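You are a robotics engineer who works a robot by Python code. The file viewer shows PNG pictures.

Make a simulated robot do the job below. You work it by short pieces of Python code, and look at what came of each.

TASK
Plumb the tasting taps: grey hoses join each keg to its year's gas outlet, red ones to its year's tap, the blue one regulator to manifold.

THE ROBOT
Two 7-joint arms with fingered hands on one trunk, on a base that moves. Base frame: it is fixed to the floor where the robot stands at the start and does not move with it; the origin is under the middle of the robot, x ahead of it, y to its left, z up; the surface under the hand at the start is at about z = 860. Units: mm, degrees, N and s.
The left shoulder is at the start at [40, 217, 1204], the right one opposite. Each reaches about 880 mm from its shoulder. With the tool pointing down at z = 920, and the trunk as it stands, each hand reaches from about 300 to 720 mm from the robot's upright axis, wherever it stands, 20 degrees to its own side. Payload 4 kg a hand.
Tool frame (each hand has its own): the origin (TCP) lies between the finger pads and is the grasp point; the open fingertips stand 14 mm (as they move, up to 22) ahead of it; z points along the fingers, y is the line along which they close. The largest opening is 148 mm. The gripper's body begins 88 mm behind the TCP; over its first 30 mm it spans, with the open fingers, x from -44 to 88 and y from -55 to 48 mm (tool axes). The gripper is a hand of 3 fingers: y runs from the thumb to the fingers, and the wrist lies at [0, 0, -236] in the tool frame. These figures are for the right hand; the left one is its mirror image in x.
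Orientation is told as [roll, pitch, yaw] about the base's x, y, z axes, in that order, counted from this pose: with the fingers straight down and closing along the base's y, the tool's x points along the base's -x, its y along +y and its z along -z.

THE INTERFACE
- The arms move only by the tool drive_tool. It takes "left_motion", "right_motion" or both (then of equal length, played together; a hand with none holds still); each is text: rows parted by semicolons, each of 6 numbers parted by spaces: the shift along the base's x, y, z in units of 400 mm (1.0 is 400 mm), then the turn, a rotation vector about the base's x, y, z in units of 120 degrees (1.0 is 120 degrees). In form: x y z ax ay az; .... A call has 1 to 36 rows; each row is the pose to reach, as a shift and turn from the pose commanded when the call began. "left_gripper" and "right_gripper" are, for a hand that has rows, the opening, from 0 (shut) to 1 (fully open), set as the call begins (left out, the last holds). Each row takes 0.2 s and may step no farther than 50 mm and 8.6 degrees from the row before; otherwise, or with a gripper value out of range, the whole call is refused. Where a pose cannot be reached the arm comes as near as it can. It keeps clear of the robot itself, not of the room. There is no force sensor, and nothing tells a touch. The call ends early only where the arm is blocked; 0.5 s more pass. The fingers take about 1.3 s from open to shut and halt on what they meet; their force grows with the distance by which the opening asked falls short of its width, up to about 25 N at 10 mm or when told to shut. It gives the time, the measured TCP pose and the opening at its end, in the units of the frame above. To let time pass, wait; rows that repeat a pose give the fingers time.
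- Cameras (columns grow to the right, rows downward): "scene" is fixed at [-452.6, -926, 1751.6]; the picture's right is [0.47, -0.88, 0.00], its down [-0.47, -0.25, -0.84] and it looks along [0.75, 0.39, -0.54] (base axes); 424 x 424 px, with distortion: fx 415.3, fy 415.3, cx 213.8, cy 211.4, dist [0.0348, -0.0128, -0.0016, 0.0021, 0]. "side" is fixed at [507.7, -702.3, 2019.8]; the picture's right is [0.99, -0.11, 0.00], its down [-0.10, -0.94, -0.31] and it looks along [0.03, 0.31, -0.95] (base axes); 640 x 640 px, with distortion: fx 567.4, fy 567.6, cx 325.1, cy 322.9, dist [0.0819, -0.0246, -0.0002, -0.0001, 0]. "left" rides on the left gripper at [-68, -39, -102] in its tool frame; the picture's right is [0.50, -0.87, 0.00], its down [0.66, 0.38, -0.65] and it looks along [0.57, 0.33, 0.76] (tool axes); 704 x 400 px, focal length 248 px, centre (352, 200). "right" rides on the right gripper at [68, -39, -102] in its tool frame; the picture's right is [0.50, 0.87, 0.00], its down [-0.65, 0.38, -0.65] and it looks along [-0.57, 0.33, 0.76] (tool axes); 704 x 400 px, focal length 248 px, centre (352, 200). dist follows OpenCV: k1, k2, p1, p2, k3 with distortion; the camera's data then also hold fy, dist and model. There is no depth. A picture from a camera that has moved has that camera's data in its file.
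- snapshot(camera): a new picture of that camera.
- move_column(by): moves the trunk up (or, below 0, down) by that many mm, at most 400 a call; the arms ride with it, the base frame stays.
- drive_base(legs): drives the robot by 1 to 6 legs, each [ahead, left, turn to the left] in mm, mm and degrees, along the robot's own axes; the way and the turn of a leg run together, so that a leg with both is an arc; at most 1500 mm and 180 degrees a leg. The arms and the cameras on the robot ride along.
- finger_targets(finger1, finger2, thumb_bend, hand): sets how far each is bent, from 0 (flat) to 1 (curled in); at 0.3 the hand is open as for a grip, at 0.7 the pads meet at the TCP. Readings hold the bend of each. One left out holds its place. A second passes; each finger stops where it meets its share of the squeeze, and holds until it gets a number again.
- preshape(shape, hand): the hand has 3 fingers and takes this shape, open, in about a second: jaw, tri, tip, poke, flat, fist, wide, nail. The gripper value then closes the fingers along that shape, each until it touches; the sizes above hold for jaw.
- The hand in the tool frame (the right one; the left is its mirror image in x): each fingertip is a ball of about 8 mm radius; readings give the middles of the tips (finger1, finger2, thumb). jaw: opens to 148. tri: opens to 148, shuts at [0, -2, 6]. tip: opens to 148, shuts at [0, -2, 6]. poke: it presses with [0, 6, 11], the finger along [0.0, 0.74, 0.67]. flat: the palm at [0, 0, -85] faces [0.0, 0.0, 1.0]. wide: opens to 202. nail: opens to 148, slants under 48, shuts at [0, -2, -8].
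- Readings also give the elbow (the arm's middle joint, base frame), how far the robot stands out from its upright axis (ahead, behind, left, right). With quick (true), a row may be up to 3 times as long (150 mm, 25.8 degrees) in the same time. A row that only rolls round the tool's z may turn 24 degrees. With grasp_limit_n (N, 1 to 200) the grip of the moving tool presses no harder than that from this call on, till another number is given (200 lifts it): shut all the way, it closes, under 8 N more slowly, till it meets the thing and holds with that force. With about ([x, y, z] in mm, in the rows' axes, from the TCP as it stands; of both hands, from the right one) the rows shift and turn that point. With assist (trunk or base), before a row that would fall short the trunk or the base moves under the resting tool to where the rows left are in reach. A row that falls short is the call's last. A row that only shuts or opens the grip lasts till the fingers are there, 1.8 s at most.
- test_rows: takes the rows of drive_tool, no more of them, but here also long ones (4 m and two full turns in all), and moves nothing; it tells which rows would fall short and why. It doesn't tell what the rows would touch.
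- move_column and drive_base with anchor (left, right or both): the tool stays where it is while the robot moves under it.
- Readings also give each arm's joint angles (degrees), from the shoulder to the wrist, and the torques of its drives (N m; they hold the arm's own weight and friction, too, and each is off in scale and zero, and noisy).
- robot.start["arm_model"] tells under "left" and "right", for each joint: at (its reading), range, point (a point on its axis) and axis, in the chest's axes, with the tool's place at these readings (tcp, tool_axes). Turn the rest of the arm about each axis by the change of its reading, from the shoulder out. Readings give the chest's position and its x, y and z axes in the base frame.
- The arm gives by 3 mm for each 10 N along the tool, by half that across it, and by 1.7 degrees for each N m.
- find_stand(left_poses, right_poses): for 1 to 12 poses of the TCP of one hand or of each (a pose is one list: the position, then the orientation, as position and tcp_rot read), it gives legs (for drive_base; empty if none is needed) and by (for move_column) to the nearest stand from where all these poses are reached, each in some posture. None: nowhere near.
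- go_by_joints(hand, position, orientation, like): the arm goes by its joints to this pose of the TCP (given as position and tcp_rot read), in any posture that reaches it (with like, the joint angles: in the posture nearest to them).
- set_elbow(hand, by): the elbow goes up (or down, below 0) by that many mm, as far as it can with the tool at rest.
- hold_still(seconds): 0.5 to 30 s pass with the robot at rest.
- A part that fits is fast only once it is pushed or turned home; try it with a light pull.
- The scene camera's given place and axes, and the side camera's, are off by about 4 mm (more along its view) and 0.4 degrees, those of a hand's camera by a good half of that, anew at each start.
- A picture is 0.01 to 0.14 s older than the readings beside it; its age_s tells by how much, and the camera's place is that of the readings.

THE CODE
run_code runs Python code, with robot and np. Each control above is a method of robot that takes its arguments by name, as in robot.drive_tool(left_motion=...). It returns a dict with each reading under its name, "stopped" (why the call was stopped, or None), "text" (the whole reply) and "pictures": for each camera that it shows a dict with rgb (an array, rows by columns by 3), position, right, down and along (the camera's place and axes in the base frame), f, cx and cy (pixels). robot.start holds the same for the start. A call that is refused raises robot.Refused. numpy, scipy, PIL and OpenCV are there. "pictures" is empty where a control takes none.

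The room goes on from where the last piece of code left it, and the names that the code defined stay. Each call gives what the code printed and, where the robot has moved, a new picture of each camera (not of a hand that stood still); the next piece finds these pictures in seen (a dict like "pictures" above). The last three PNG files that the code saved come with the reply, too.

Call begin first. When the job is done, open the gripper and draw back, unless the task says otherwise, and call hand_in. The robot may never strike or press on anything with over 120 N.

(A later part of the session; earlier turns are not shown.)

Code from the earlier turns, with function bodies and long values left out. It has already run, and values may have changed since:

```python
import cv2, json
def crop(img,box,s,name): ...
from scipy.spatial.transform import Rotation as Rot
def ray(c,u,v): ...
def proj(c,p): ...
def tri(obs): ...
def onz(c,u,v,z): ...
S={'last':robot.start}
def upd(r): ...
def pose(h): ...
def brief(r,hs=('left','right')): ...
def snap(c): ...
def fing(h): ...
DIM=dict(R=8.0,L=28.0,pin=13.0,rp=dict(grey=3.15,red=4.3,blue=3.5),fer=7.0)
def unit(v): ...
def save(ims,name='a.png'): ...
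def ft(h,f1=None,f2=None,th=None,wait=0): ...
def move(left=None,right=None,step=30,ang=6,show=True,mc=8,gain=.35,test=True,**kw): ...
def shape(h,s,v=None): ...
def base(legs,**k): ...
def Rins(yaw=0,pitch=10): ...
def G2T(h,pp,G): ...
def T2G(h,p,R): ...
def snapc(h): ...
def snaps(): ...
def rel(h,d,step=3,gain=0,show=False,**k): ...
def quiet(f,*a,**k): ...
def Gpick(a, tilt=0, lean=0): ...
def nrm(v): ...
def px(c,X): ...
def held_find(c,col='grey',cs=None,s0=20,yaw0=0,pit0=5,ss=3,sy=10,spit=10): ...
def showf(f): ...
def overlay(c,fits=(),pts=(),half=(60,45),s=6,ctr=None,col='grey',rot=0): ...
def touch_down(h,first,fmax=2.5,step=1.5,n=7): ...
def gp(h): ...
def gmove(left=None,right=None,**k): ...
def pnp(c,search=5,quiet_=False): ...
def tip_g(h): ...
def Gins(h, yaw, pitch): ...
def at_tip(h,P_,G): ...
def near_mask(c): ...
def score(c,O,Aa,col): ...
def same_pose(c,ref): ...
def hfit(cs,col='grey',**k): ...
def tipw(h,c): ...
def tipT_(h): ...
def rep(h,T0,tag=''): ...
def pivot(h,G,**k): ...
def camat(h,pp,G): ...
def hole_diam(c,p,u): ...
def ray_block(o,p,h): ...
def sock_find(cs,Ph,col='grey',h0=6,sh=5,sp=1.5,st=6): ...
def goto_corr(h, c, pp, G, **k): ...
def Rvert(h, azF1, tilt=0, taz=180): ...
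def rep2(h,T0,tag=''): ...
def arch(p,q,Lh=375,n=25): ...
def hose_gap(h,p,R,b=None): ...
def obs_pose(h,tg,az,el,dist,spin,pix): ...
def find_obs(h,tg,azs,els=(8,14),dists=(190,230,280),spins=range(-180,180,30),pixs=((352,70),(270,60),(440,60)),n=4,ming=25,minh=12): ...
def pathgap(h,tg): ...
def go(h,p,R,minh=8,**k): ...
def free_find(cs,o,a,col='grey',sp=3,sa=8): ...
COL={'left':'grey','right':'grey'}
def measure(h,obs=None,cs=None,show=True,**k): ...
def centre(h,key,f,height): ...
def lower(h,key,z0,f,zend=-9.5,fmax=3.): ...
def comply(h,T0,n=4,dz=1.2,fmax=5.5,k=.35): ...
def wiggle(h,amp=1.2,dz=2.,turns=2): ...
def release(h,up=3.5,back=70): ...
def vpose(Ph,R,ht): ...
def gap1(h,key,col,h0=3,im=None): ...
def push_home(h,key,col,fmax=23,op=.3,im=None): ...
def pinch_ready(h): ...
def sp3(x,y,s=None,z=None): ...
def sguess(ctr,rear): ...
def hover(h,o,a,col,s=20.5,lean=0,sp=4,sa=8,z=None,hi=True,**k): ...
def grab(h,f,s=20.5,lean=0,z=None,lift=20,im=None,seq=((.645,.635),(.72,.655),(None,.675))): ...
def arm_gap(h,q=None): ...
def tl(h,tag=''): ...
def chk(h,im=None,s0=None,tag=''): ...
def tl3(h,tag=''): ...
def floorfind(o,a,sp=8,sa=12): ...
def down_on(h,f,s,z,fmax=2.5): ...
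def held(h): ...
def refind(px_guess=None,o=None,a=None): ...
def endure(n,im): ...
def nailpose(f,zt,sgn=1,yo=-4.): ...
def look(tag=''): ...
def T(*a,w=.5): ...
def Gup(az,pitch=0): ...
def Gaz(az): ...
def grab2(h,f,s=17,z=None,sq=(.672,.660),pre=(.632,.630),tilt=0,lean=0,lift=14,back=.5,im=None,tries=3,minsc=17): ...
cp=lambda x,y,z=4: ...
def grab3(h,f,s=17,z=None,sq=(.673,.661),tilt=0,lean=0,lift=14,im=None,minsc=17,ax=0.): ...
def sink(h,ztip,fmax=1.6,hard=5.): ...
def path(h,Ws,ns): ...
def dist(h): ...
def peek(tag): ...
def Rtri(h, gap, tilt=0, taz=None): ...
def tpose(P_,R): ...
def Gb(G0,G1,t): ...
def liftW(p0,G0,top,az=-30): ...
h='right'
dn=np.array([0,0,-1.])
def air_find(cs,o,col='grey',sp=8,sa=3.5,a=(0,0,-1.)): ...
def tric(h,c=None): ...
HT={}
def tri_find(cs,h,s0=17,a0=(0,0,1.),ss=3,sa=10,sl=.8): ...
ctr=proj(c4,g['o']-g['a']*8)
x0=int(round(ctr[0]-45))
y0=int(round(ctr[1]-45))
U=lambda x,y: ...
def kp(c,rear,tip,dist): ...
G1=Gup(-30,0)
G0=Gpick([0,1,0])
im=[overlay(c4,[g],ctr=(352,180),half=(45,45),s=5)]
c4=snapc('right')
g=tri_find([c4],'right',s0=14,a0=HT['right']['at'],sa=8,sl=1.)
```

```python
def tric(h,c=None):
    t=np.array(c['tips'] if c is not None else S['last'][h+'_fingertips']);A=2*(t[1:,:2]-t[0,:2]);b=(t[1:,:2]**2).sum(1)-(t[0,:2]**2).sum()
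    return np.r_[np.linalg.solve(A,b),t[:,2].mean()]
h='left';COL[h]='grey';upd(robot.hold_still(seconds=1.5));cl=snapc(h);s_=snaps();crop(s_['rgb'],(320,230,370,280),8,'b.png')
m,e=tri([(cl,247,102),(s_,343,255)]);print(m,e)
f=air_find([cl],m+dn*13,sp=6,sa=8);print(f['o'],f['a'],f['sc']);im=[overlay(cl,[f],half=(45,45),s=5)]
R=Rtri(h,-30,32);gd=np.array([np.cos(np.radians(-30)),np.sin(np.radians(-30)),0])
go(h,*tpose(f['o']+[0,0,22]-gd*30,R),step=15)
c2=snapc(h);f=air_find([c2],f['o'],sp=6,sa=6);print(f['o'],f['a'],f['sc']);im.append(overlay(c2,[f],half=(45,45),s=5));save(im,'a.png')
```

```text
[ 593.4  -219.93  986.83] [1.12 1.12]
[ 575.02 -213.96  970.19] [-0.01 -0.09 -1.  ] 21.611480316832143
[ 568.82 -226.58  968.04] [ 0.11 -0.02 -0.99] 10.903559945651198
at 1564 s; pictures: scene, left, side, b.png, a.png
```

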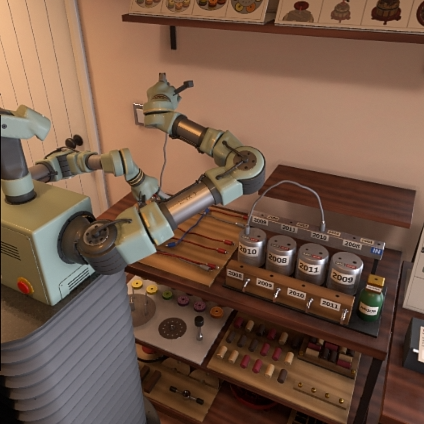

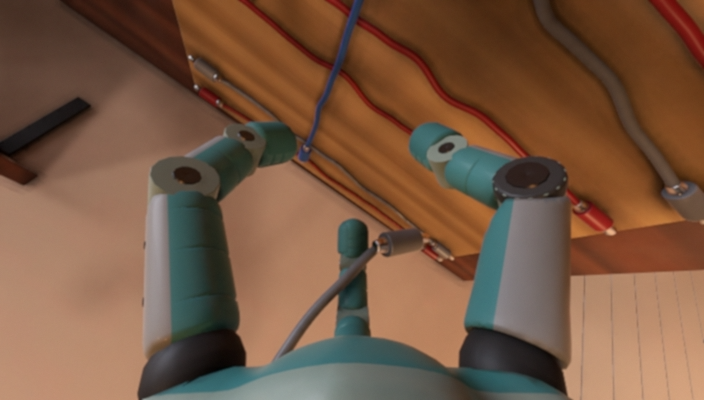

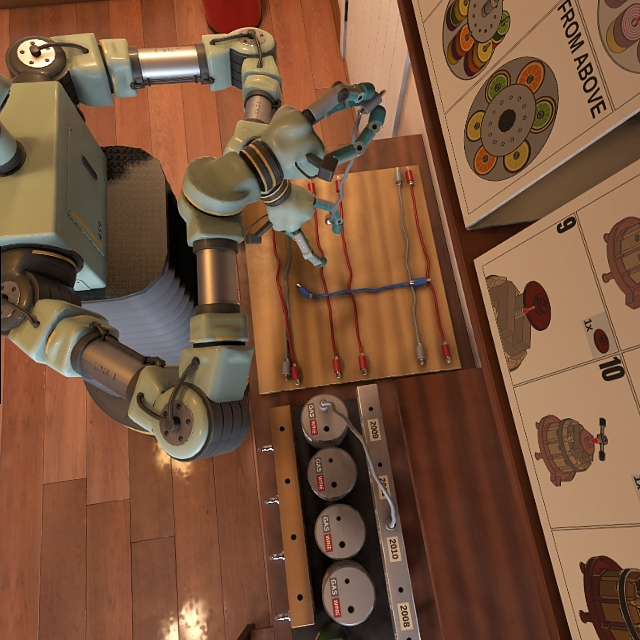

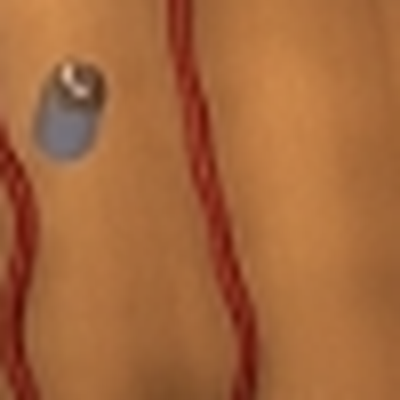

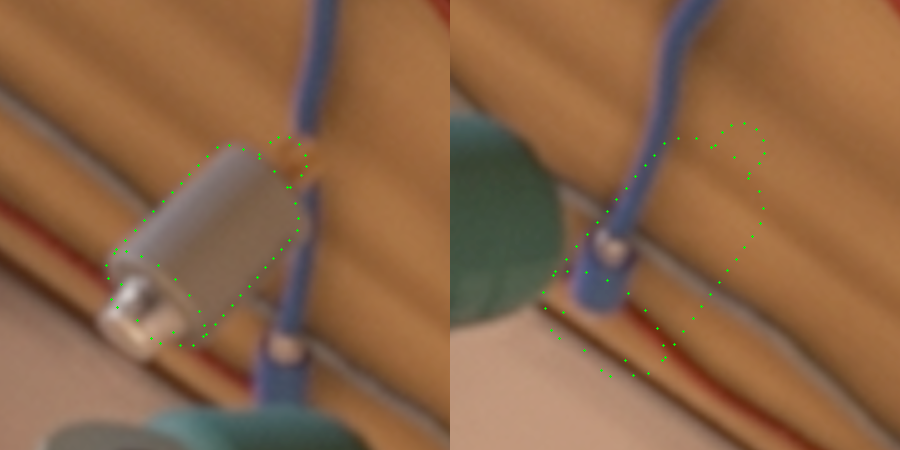

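```python
im=[]
for k in range(6):
    im.append(snap('left')['rgb'][40:340,200:500]);upd(robot.hold_still(seconds=.7))
save(im[:3],'a.png');save(im[3:],'b.png');fing('right');print(S['last']['t'])
```

```text
right fingers gap 11.9 bend [0.64, 0.69, 0.66] tips [[16.1, 7.1, 9.3], [-9.4, 5.2, 5.7], [-0.1, -13.8, 5.9]]
1571.4
at 1571 s; pictures: scene, side, a.png, b.png
```

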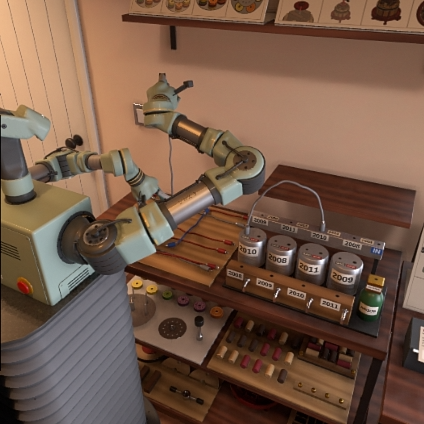

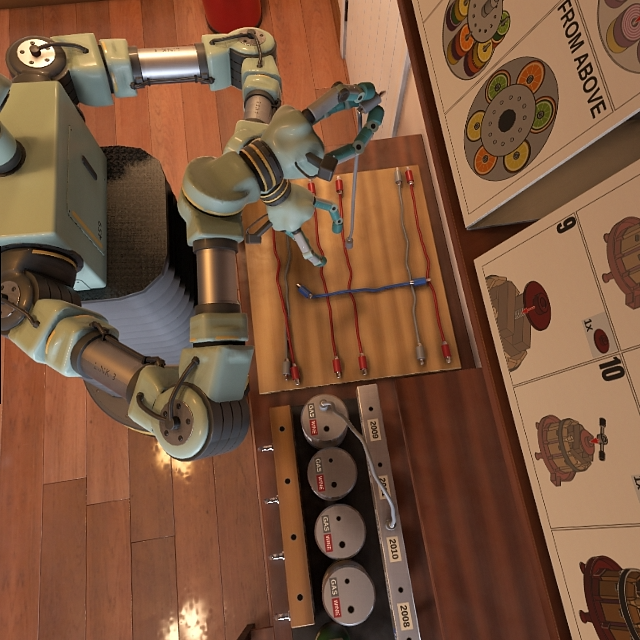

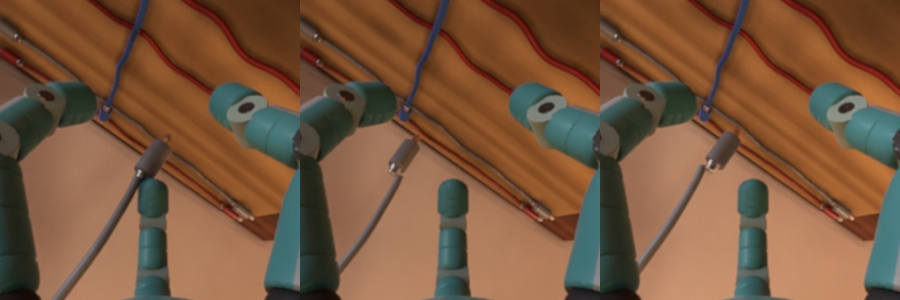

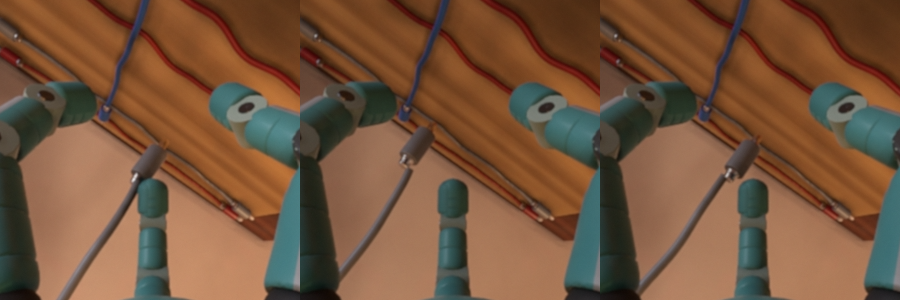

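```python
upd(robot.hold_still(seconds=12));im=[];cs=[]
for k in range(3):
    cs.append(snapc('left'));im.append(cs[-1]['rgb'][90:290,230:430]);upd(robot.hold_still(seconds=.5))
save([cv2.resize(x,None,fx=2,fy=2) for x in im],'a.png');fing('right');print(S['last']['t'])
```

```text
right fingers gap 11.9 bend [0.64, 0.69, 0.66] tips [[16.1, 7.1, 9.3], [-9.4, 5.2, 5.7], [-0.1, -13.8, 5.9]]
1588.5
at 1589 s; pictures: scene, side, a.png
```

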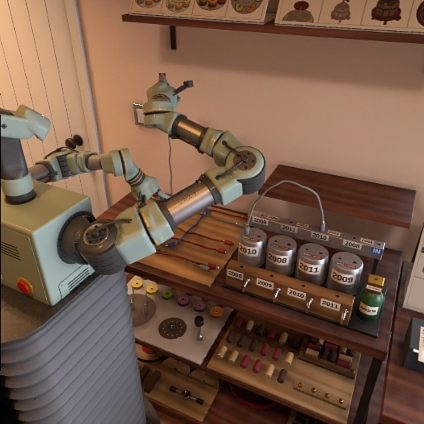

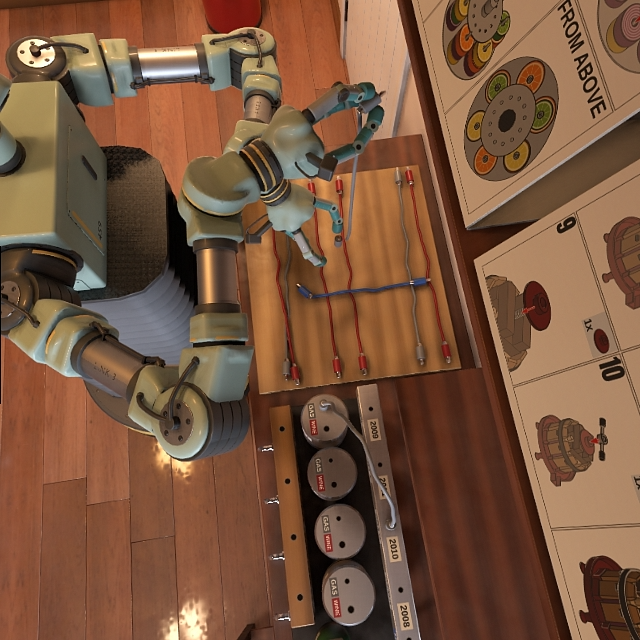

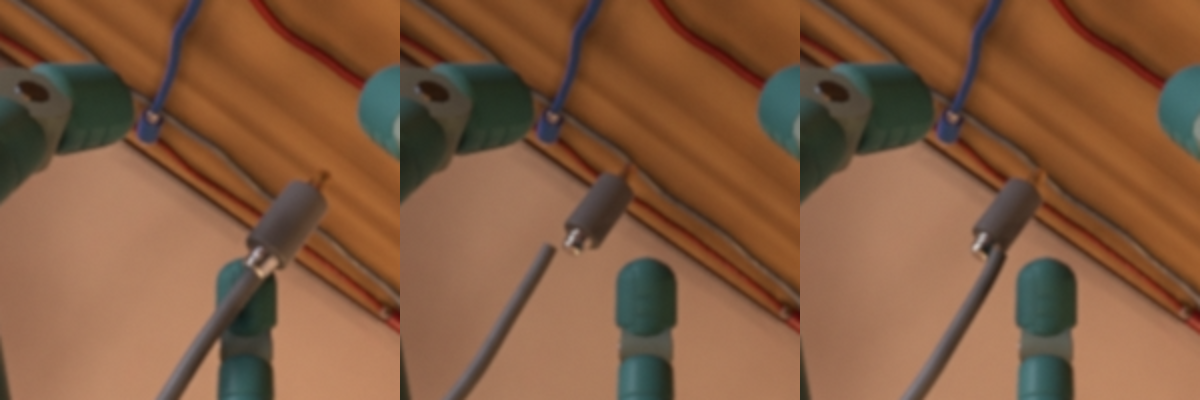

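```python
h='left';fs=[];im=[]
for c_,uv in zip(cs,((374,201),(329,195),(332,197))):
    f=air_find([c_],onz(c_,*uv,981)+dn*13,sp=4,sa=8);fs.append(f);print(f['o'].round(1),f['a'].round(2),round(f['sc'],1));im.append(overlay(c_,[f],half=(35,35),s=5))
print(T2G('right',*pose('right'))[0],pose('right')[0]);save(im,'a.png')
```

```text
[ 574.3 -174.2  969.1] [-0.08  0.08 -0.99] 26.0
[ 613.8 -199.6  966.1] [ 0.04  0.02 -1.  ] 25.8
[ 610.1 -195.4  967.7] [-0.04  0.08 -1.  ] 24.6
[ 610.3  -181.66 1389.73] [ 609.3 -191.8 1385. ]
at 1589 s; pictures: a.png
```

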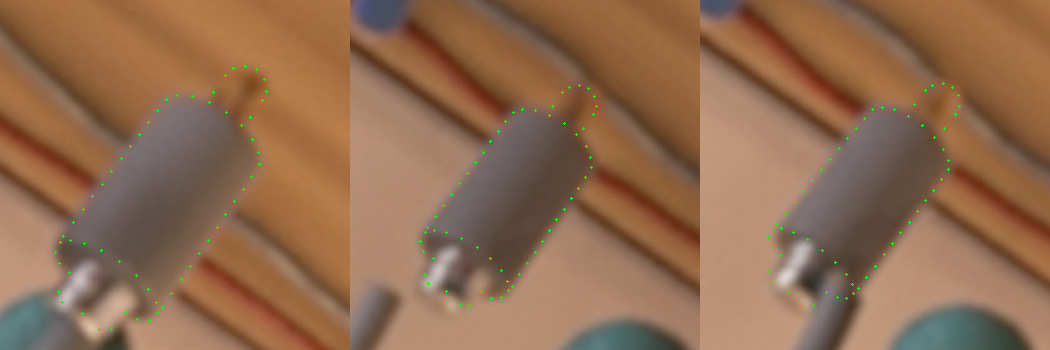

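```python
R=Rtri(h,-30,32);go(h,*tpose([596,-189,967+19],R),step=8);im=[]
ft(h,.59,.59,.59,wait=2.);c3=snapc(h);f=air_find([c3],np.array([596,-189,967.]),sp=5,sa=8);print(f['o'],f['a'],f['sc']);im.append(overlay(c3,[f],half=(45,45),s=5))
ft(h,.62,.62,.62,wait=1.5);c3=snapc(h);f=air_find([c3],f['o'],sp=3,sa=8);print(f['o'],f['a'],f['sc'],c3['tp']+c3['tR'][:,2]*6);im.append(overlay(c3,[f],half=(45,45),s=5));save(im,'a.png')
```

```text
[ 590.18 -184.56  964.94] [-0.42 -0.   -0.91] 10.370908611578521
[ 589.36 -177.48  963.67] [-0.09  0.02 -1.  ] 16.37472456082592 [ 595.74 -187.2   985.51]
at 1599 s; pictures: scene, left, side, a.png
```

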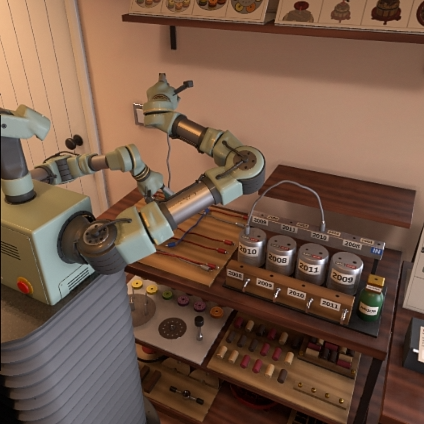

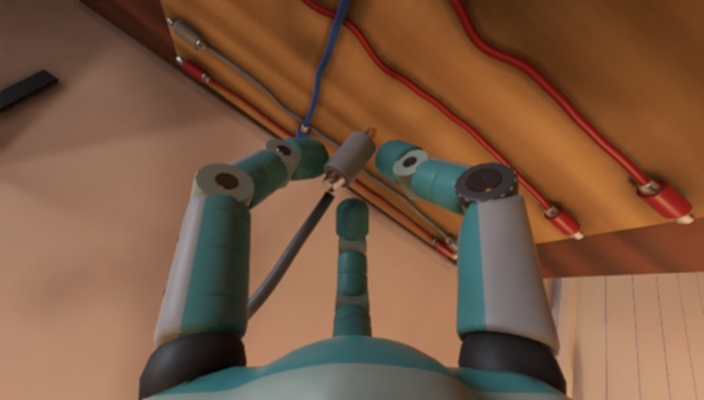

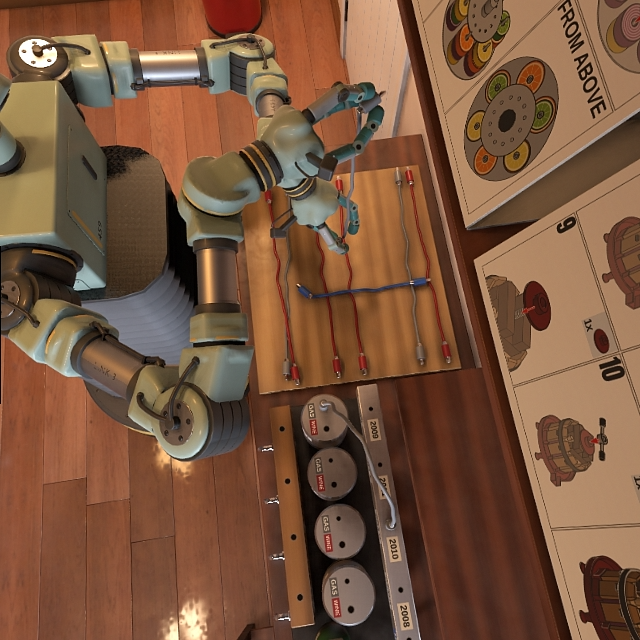

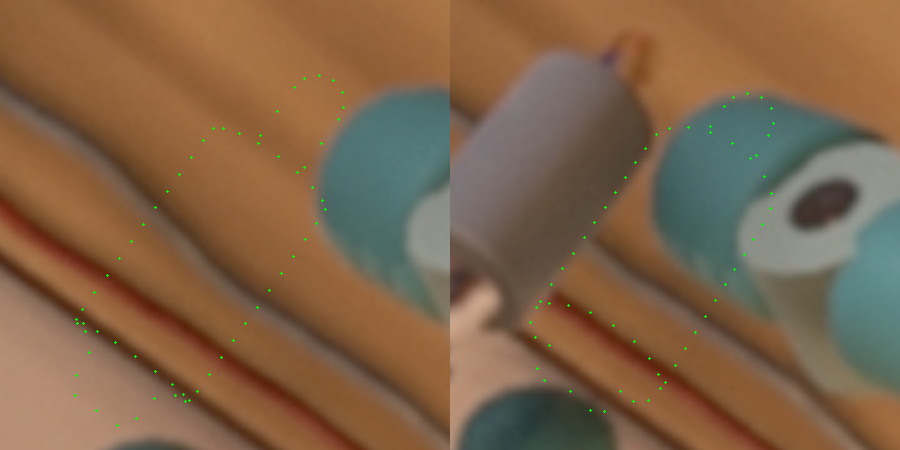

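```python
im=[]
for k in range(8):
    im.append(cv2.resize(snap('left')['rgb'][100:260,270:430],None,fx=2,fy=2));upd(robot.hold_still(seconds=.55))
save([np.vstack([im[i],im[i+4]]) for i in range(4)],'a.png')
```

```text
at 1607 s; pictures: scene, side, a.png
```

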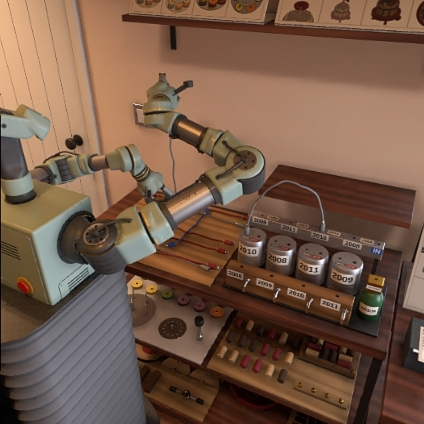

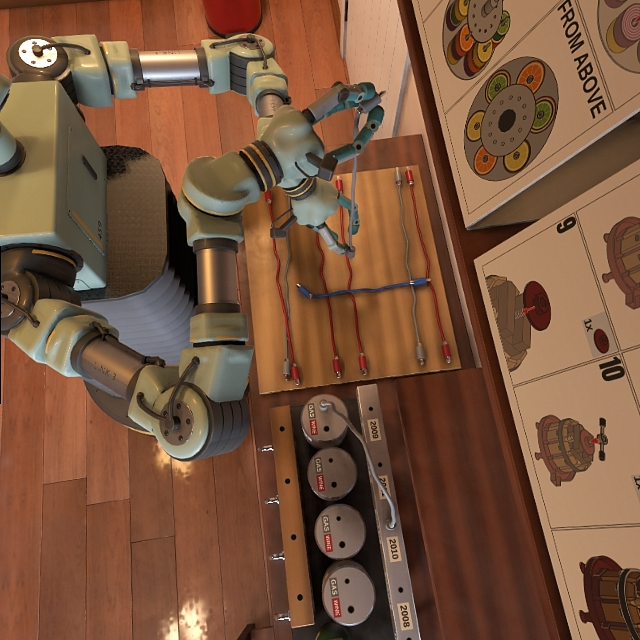

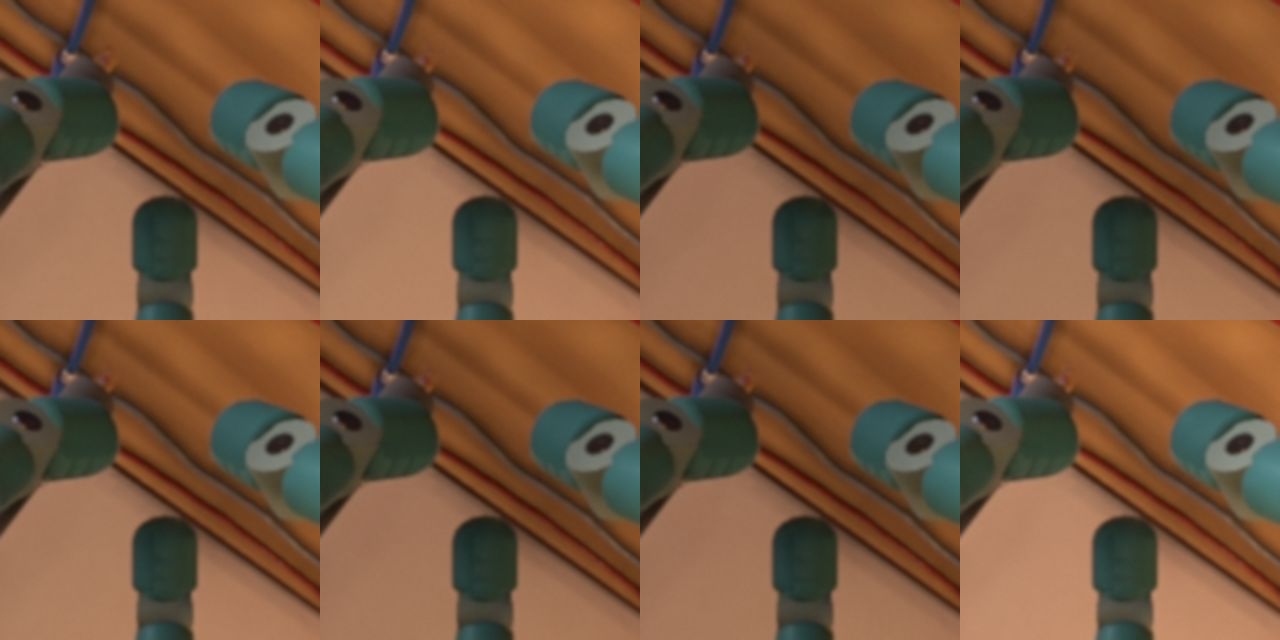

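```python
quiet(rel,h,[-25,8,0],step=3);ft(h,.52,.52,.52,wait=1.);im=[];cs=[]
for k in range(3):
    cs.append(snapc('left'));im.append(cs[-1]['rgb'][70:270,230:430]);upd(robot.hold_still(seconds=.5))
save([cv2.resize(x,None,fx=2,fy=2) for x in im],'a.png')
```

```text
at 1612 s; pictures: scene, left, side, a.png
```

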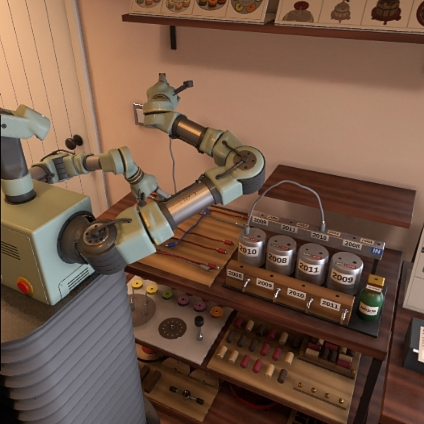

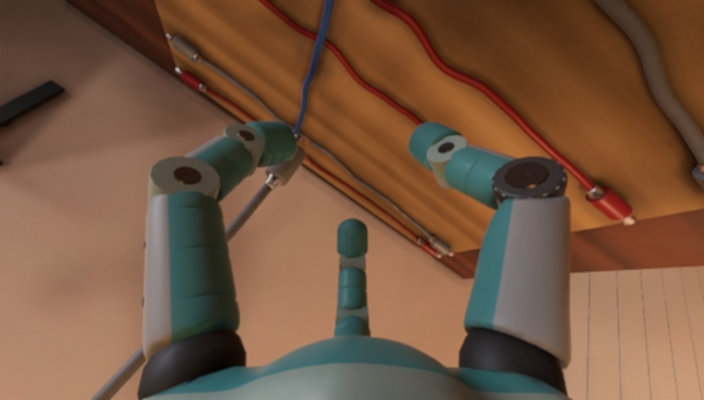

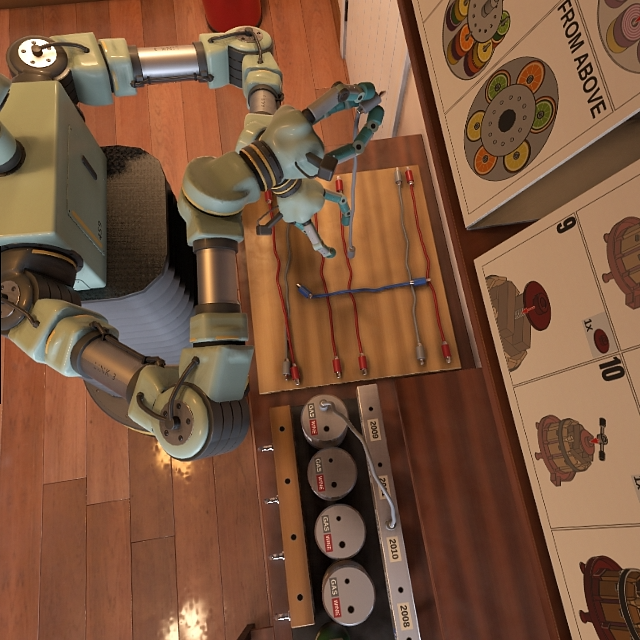

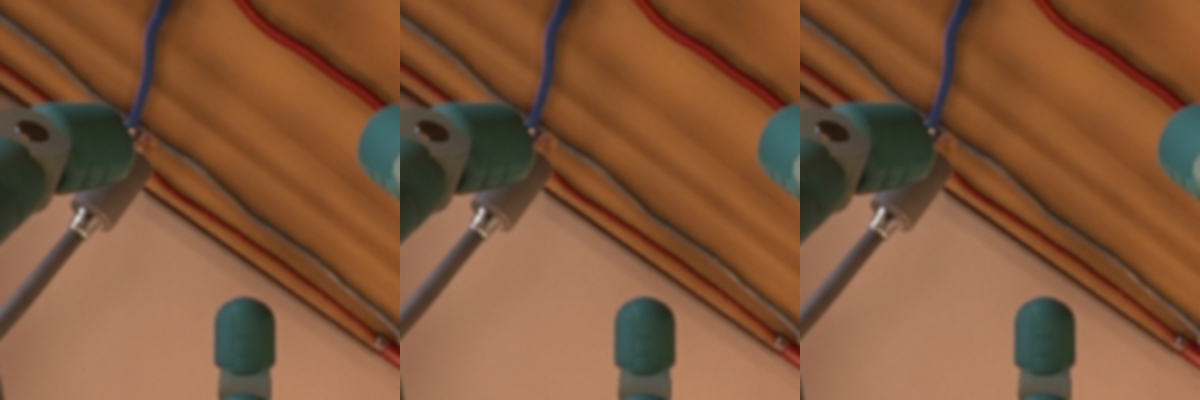

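```python
f=air_find([cs[-1]],onz(cs[-1],286,166,981)+dn*13,sp=4,sa=5);print(f['o'],f['a'],f['sc']);im=[overlay(cs[-1],[f],half=(45,45),s=5)]
go(h,*tpose(f['o']+[0,0,19],R),step=6)
c3=snapc(h);f=air_find([c3],f['o'],sp=3,sa=5);print(f['o'],f['a'],f['sc']);im.append(overlay(c3,[f],half=(45,45),s=5))
if f['sc']>20:
    d=tpose(f['o']-f['a']*19,R)[0]-c3['tp'];print(d);quiet(rel,h,d,step=5);ft(h,.69,.69,.67,wait=.5);fing(h)
    c4=snapc(h);g=tri_find([c4],h,a0=unit([0,-.3,1.]),sa=10,sl=1.);im.append(overlay(c4,[g],ctr=(352,175),half=(45,45),s=5))
save(im,'a.png')
```

```text
[ 615.88 -218.56  966.72] [-0.12 -0.02 -0.99] 16.13448206360083
[ 620.35 -215.67  967.97] [ 0.16  0.   -0.99] 13.555038095603598
at 1615 s; pictures: scene, left, side, a.png
```

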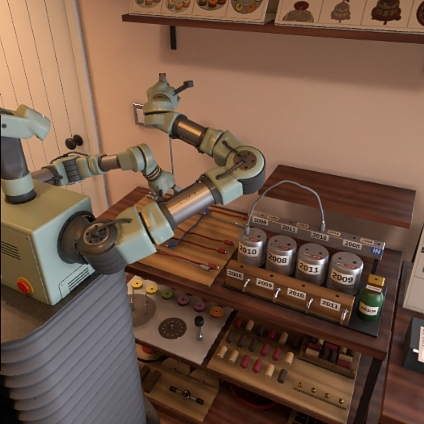

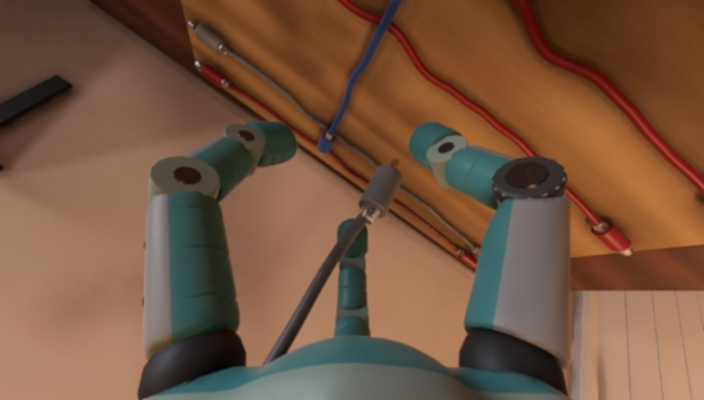

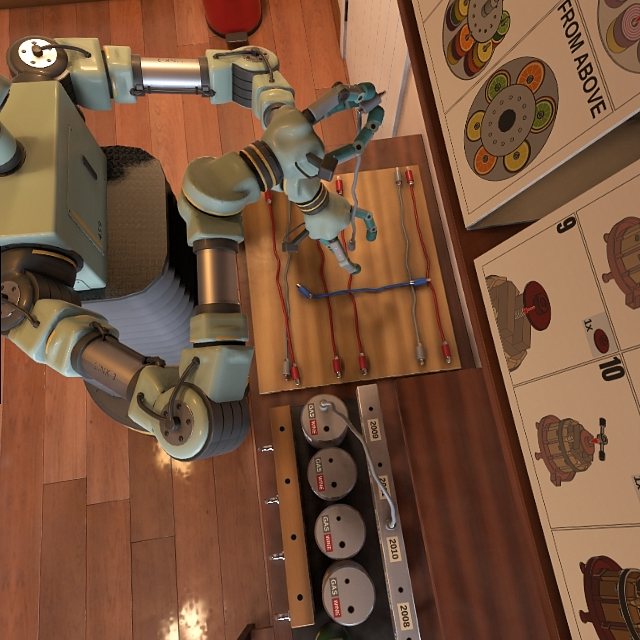

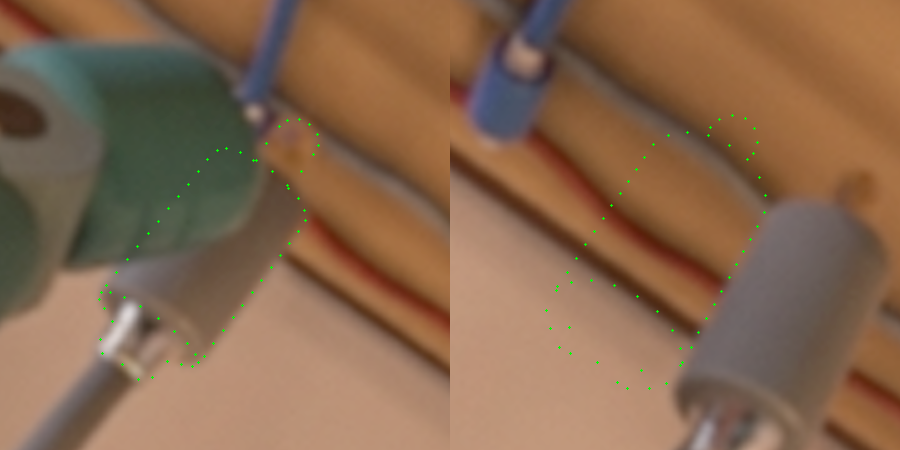

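```python
quiet(rel,'left',[-75,45,20],step=15)
quiet(rel,'right',[50,0,-60],step=12);quiet(rel,'right',[0,0,-42],step=6);upd(robot.hold_still(seconds=1.5))
quiet(rel,'right',[0,0,36],step=1.2);quiet(rel,'right',[0,0,60],step=6)
im=[];cs=[]
for k in range(3):
    cs.append(snapc('left'));im.append(cs[-1]['rgb'][40:240,180:380]);upd(robot.hold_still(seconds=.5))
save([cv2.resize(x,None,fx=2,fy=2) for x in im],'a.png');print(pose('right')[0]);fing('right')
```

```text
[ 661.3 -193.6 1379.2]
right fingers gap 11.9 bend [0.64, 0.69, 0.66] tips [[16.1, 7.1, 9.3], [-9.4, 5.2, 5.7], [-0.1, -13.8, 5.9]]
at 1636 s; pictures: scene, right, left, side, a.png
```

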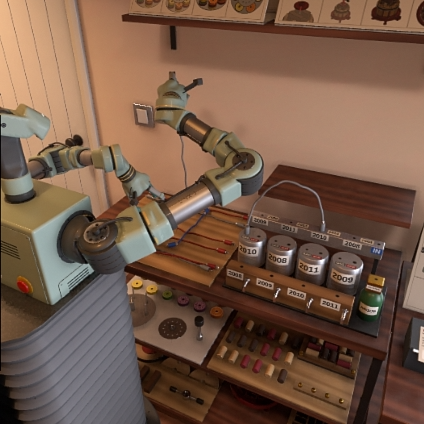

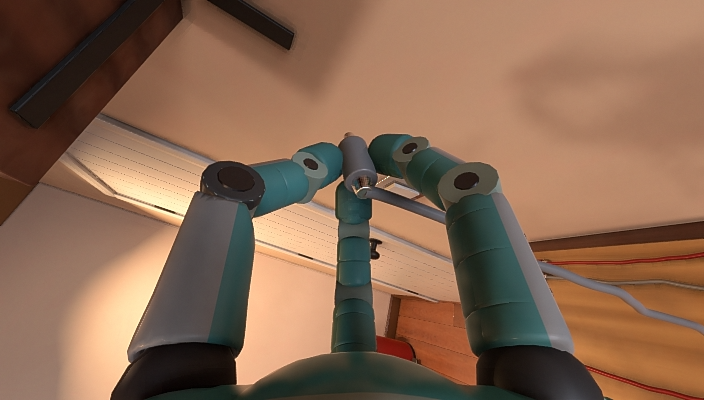

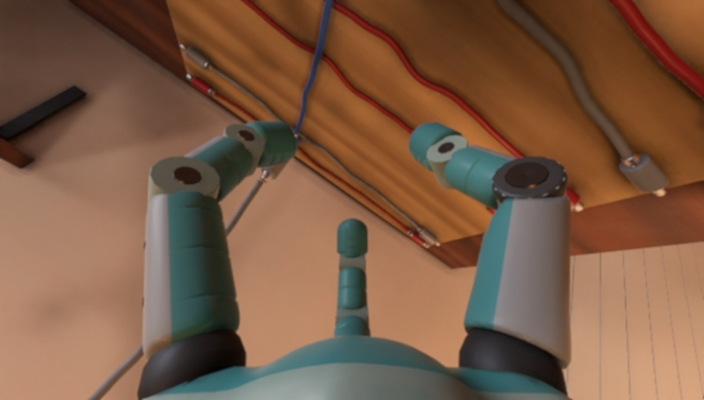

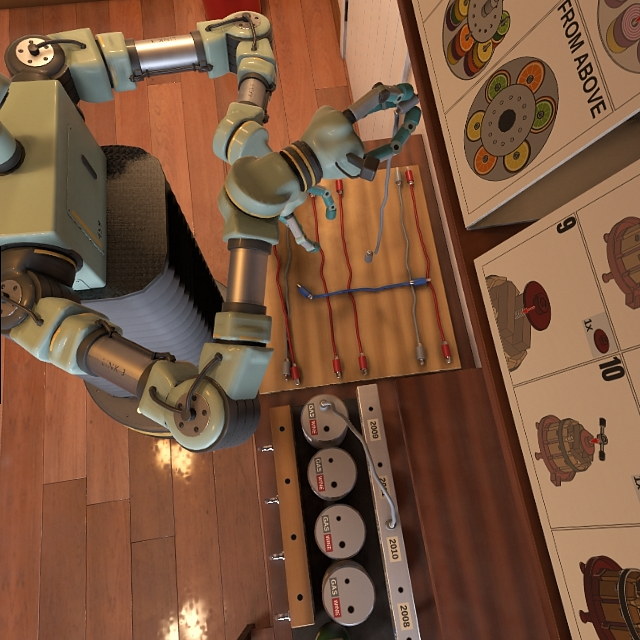

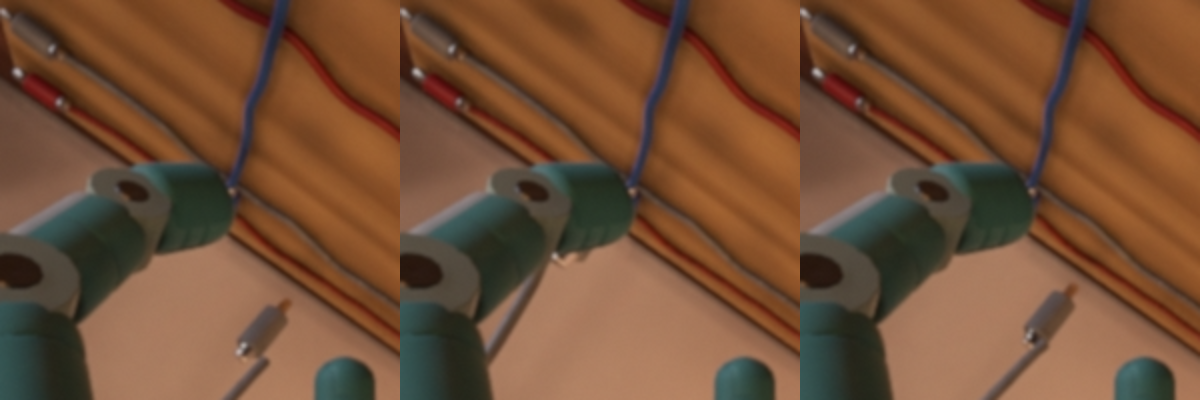

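```python
h='left'
for c_,uv in zip(cs,((311,205),(270,153),(305,197))): print(onz(c_,*uv,974).round())
eq=np.array([648,-196,961.])
def azv(a): return np.array([np.cos(np.radians(a)),np.sin(np.radians(a)),0])
ft(h,.42,.655,.655)
e1=azv(-90)
go(h,*tpose(eq+[0,0,19]-e1*45-azv(-30)*10,R),step=15);go(h,*tpose(eq+[0,0,19]+e1*8,R),step=2.5)
im=[];cs=[]
for k in range(4):
    upd(robot.hold_still(seconds=.9));cs.append(snapc('left'));im.append(cs[-1]['rgb'][90:260,270:440])
save([cv2.resize(x,None,fx=2,fy=2) for x in im],'a.png')
```

```text
[ 687. -177.  974.]
[ 640. -237.  974.]
[ 678. -188.  974.]
at 1653 s; pictures: scene, left, side, a.png
```

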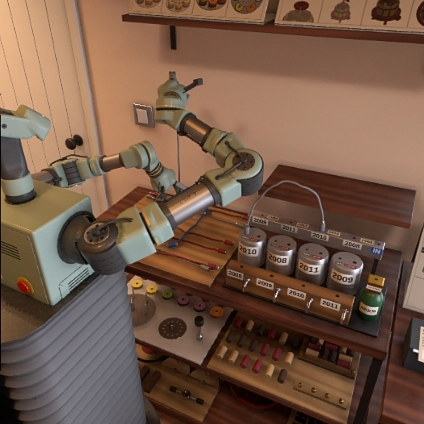

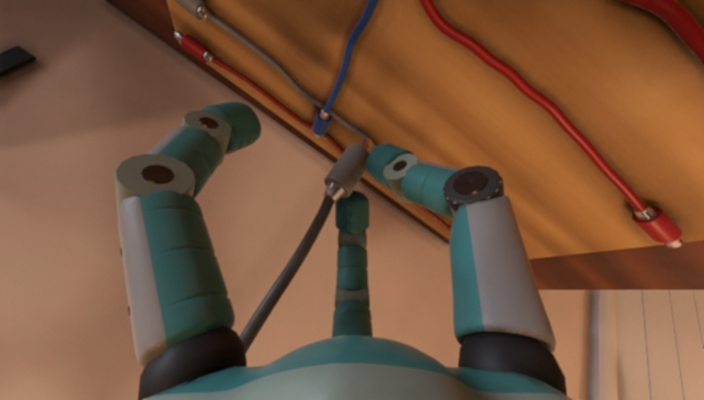

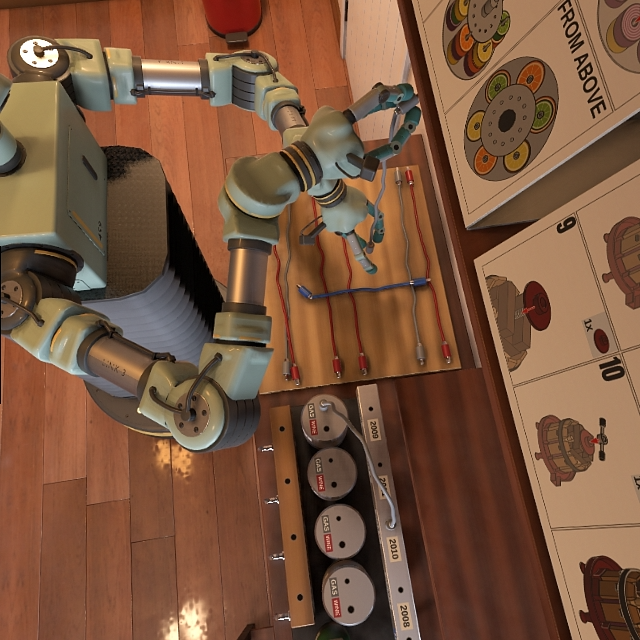

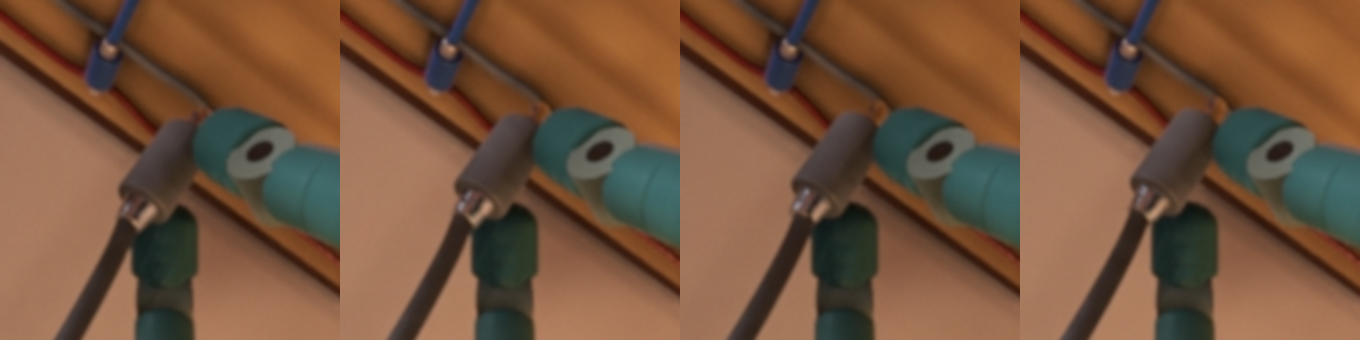

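```python
c3=snapc(h);P_=c3['tp']+c3['tR'][:,2]*6;f=air_find([c3],P_+[0,-3,-19],sp=3,sa=5);print(f['o']-P_,f['a'],f['sc']);im=[overlay(c3,[f],half=(45,45),s=5)]
d=f['o']+[0,0,19]-P_+e1*3;print(d);quiet(rel,h,d,step=2)
ft(h,.62,None,None);ft(h,.69,.69,.67,wait=.5);fing(h)
c4=snapc(h);g=tri_find([c4],h,a0=unit([0,-.3,1.]),sa=10,sl=1.);im.append(overlay(c4,[g],ctr=(352,175),half=(45,45),s=5));save(im,'a.png')
```

```text
[  1.23  -3.97 -17.63] [-0.02 -0.02 -1.  ] 23.864488852253714
[ 1.23 -6.97  1.37]
left fingers gap 11.9 bend [0.63, 0.69, 0.67] tips [[-17.4, 8.6, 10.0], [7.8, 6.5, 5.6], [0.7, -11.8, 4.7]]
left tri s 18.6 lat [-0.4 -1.1] at [ 0.15 -0.48  0.87] sc 23 [[-17, 9, 10], [8, 6, 6], [1, -12, 5]]
at 1658 s; pictures: scene, left, side, a.png
```

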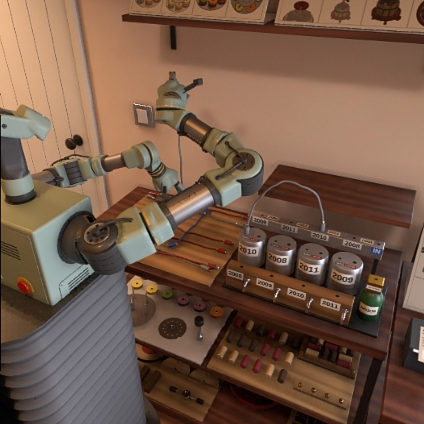

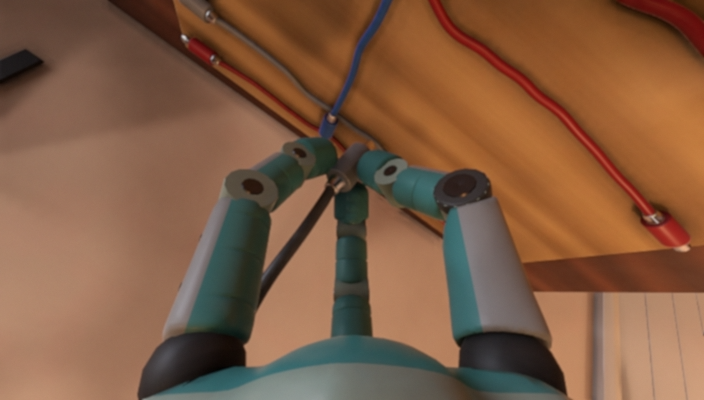

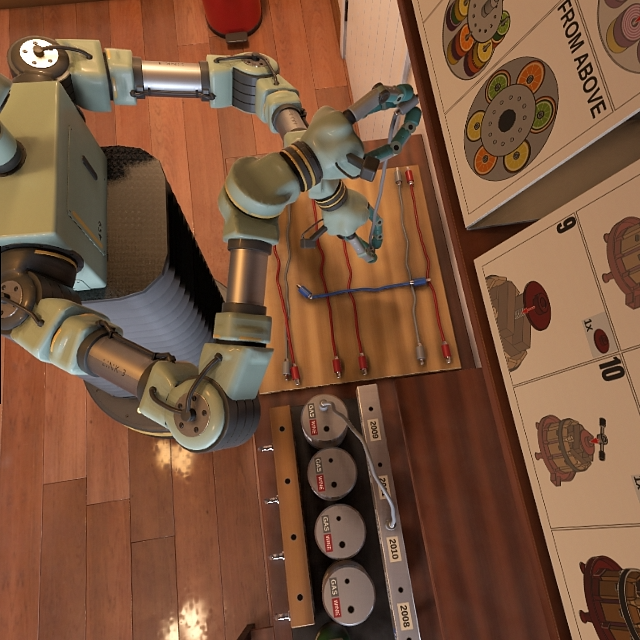

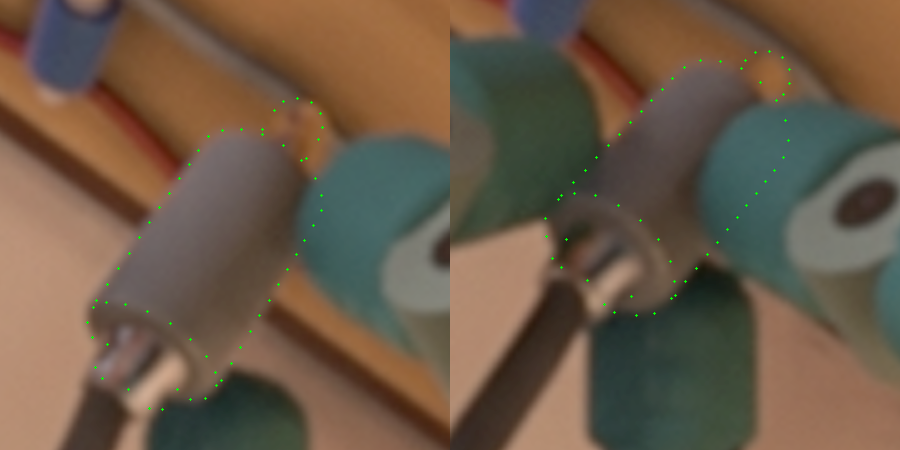

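```python
move(left=tpose([600,-110,1030],Rtri('left',-70,20)),right=tpose([630,-300,1260],Gb(Rins(30,0),Rtri('right',100,15),.45)),step=25,ang=7,show=False)
move(left=tpose([520,-70,1110],Rtri('left',-105,15)),right=tpose([520,-320,1110],Rtri('right',105,10)),step=25,ang=7)
def tchk(h,im=None,n=1,**k):
    cs=[snapc(h) for i in range(n)];k.setdefault('sa',8);k.setdefault('sl',.8);g=tri_find(cs,h,s0=HT[h]['s'],a0=HT[h]['at'],**k)
    if im is not None: im.append(overlay(cs[-1],[g],ctr=(352,168),half=(40,45),s=5,col=COL[h]))
    return cs[-1],g
im=[];tchk('left',im);tchk('right',im);save(im,'a.png')
```

```text
left [ 519.1  -69.5 1114.5] [ 15.   -0.3 165.1] gap 11.9 q [  92   26  -64   97  152 -131   18] elb [ 428  216 1214]
right [ 521.  -319.5 1117.5] [10.2 -0.2 15.2] gap 11.8 q [ 122   41 -108  101  152 -100  -19] elb [ 349 -575 1343]
left tri s 17.8 lat [-0.9  0.1] at [ 0.18 -0.47  0.86] sc 19 [[-17, 9, 10], [8, 6, 6], [1, -12, 5]]
right tri s 19.4 lat [ 0.3 -0.3] at [ 0.02 -0.25  0.97] sc 28 [[16, 8, 9], [-8, 5, 6], [0, -14, 6]]
at 1664 s; pictures: scene, right, left, side, a.png
```

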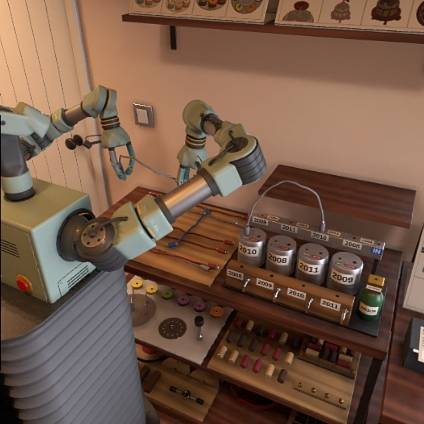

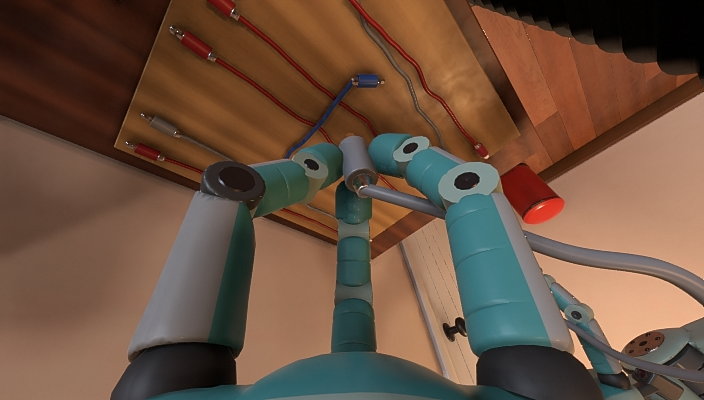

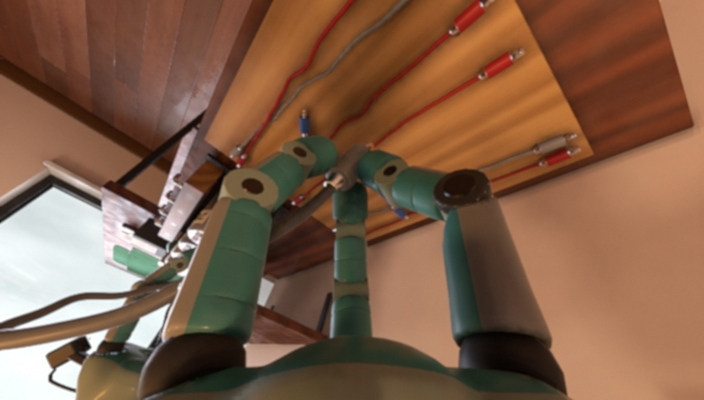

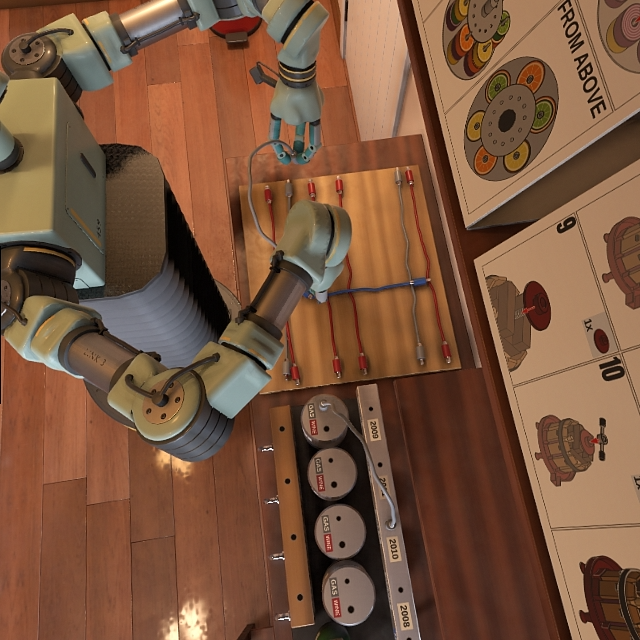

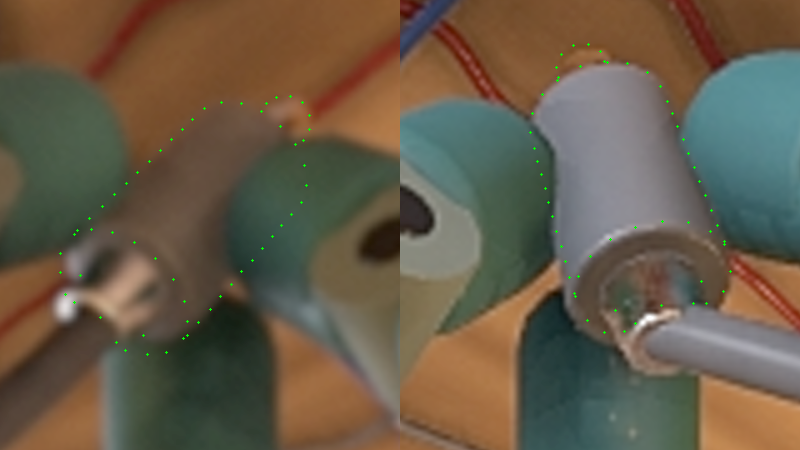

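```python
def align(a,b):
    a,b=unit(a),unit(b);w=np.cross(a,b);return Rot.from_rotvec(w/max(1e-9,np.linalg.norm(w))*np.arccos(np.clip(a@b,-1,1))).as_matrix()
def Rfor(h,gap): R=Rtri(h,gap,0);return align(R@HT[h]['at'],dn)@R
def face_at(h,P_,R): return np.array(P_,float)-R@HT[h]['ot'],R
move(left=face_at('left',[540,-60,1100],Rfor('left',-45)),right=face_at('right',[540,-290,1100],Rfor('right',55)),step=25,ang=7)
base([[-170,0,0]])
im=[];tchk('left',im);tchk('right',im);save(im,'a.png')
```

```text
left [ 541.7  -52.1 1122. ] [  28.9  -10.8 -138. ] gap 11.9 q [  87   39  -60  111  128 -105   60] elb [ 387  284 1195]
right [ 543.9 -295.1 1125.7] [ 14.5  -1.2 -35.1] gap 11.8 q [ 130   38 -118  106  140  -80   27] elb [ 334 -561 1383]
base [-117.3, -144.7, 0.5] None
left tri s 19.3 lat [-0.6  0.4] at [ 0.18 -0.42  0.89] sc 22 [[-17, 9, 10], [8, 6, 6], [1, -12, 5]]
right tri s 19.2 lat [ 0.3 -0.1] at [-0.01 -0.25  0.97] sc 27 [[16, 8, 9], [-8, 5, 6], [0, -14, 6]]
at 1669 s; pictures: scene, right, left, side, a.png
```

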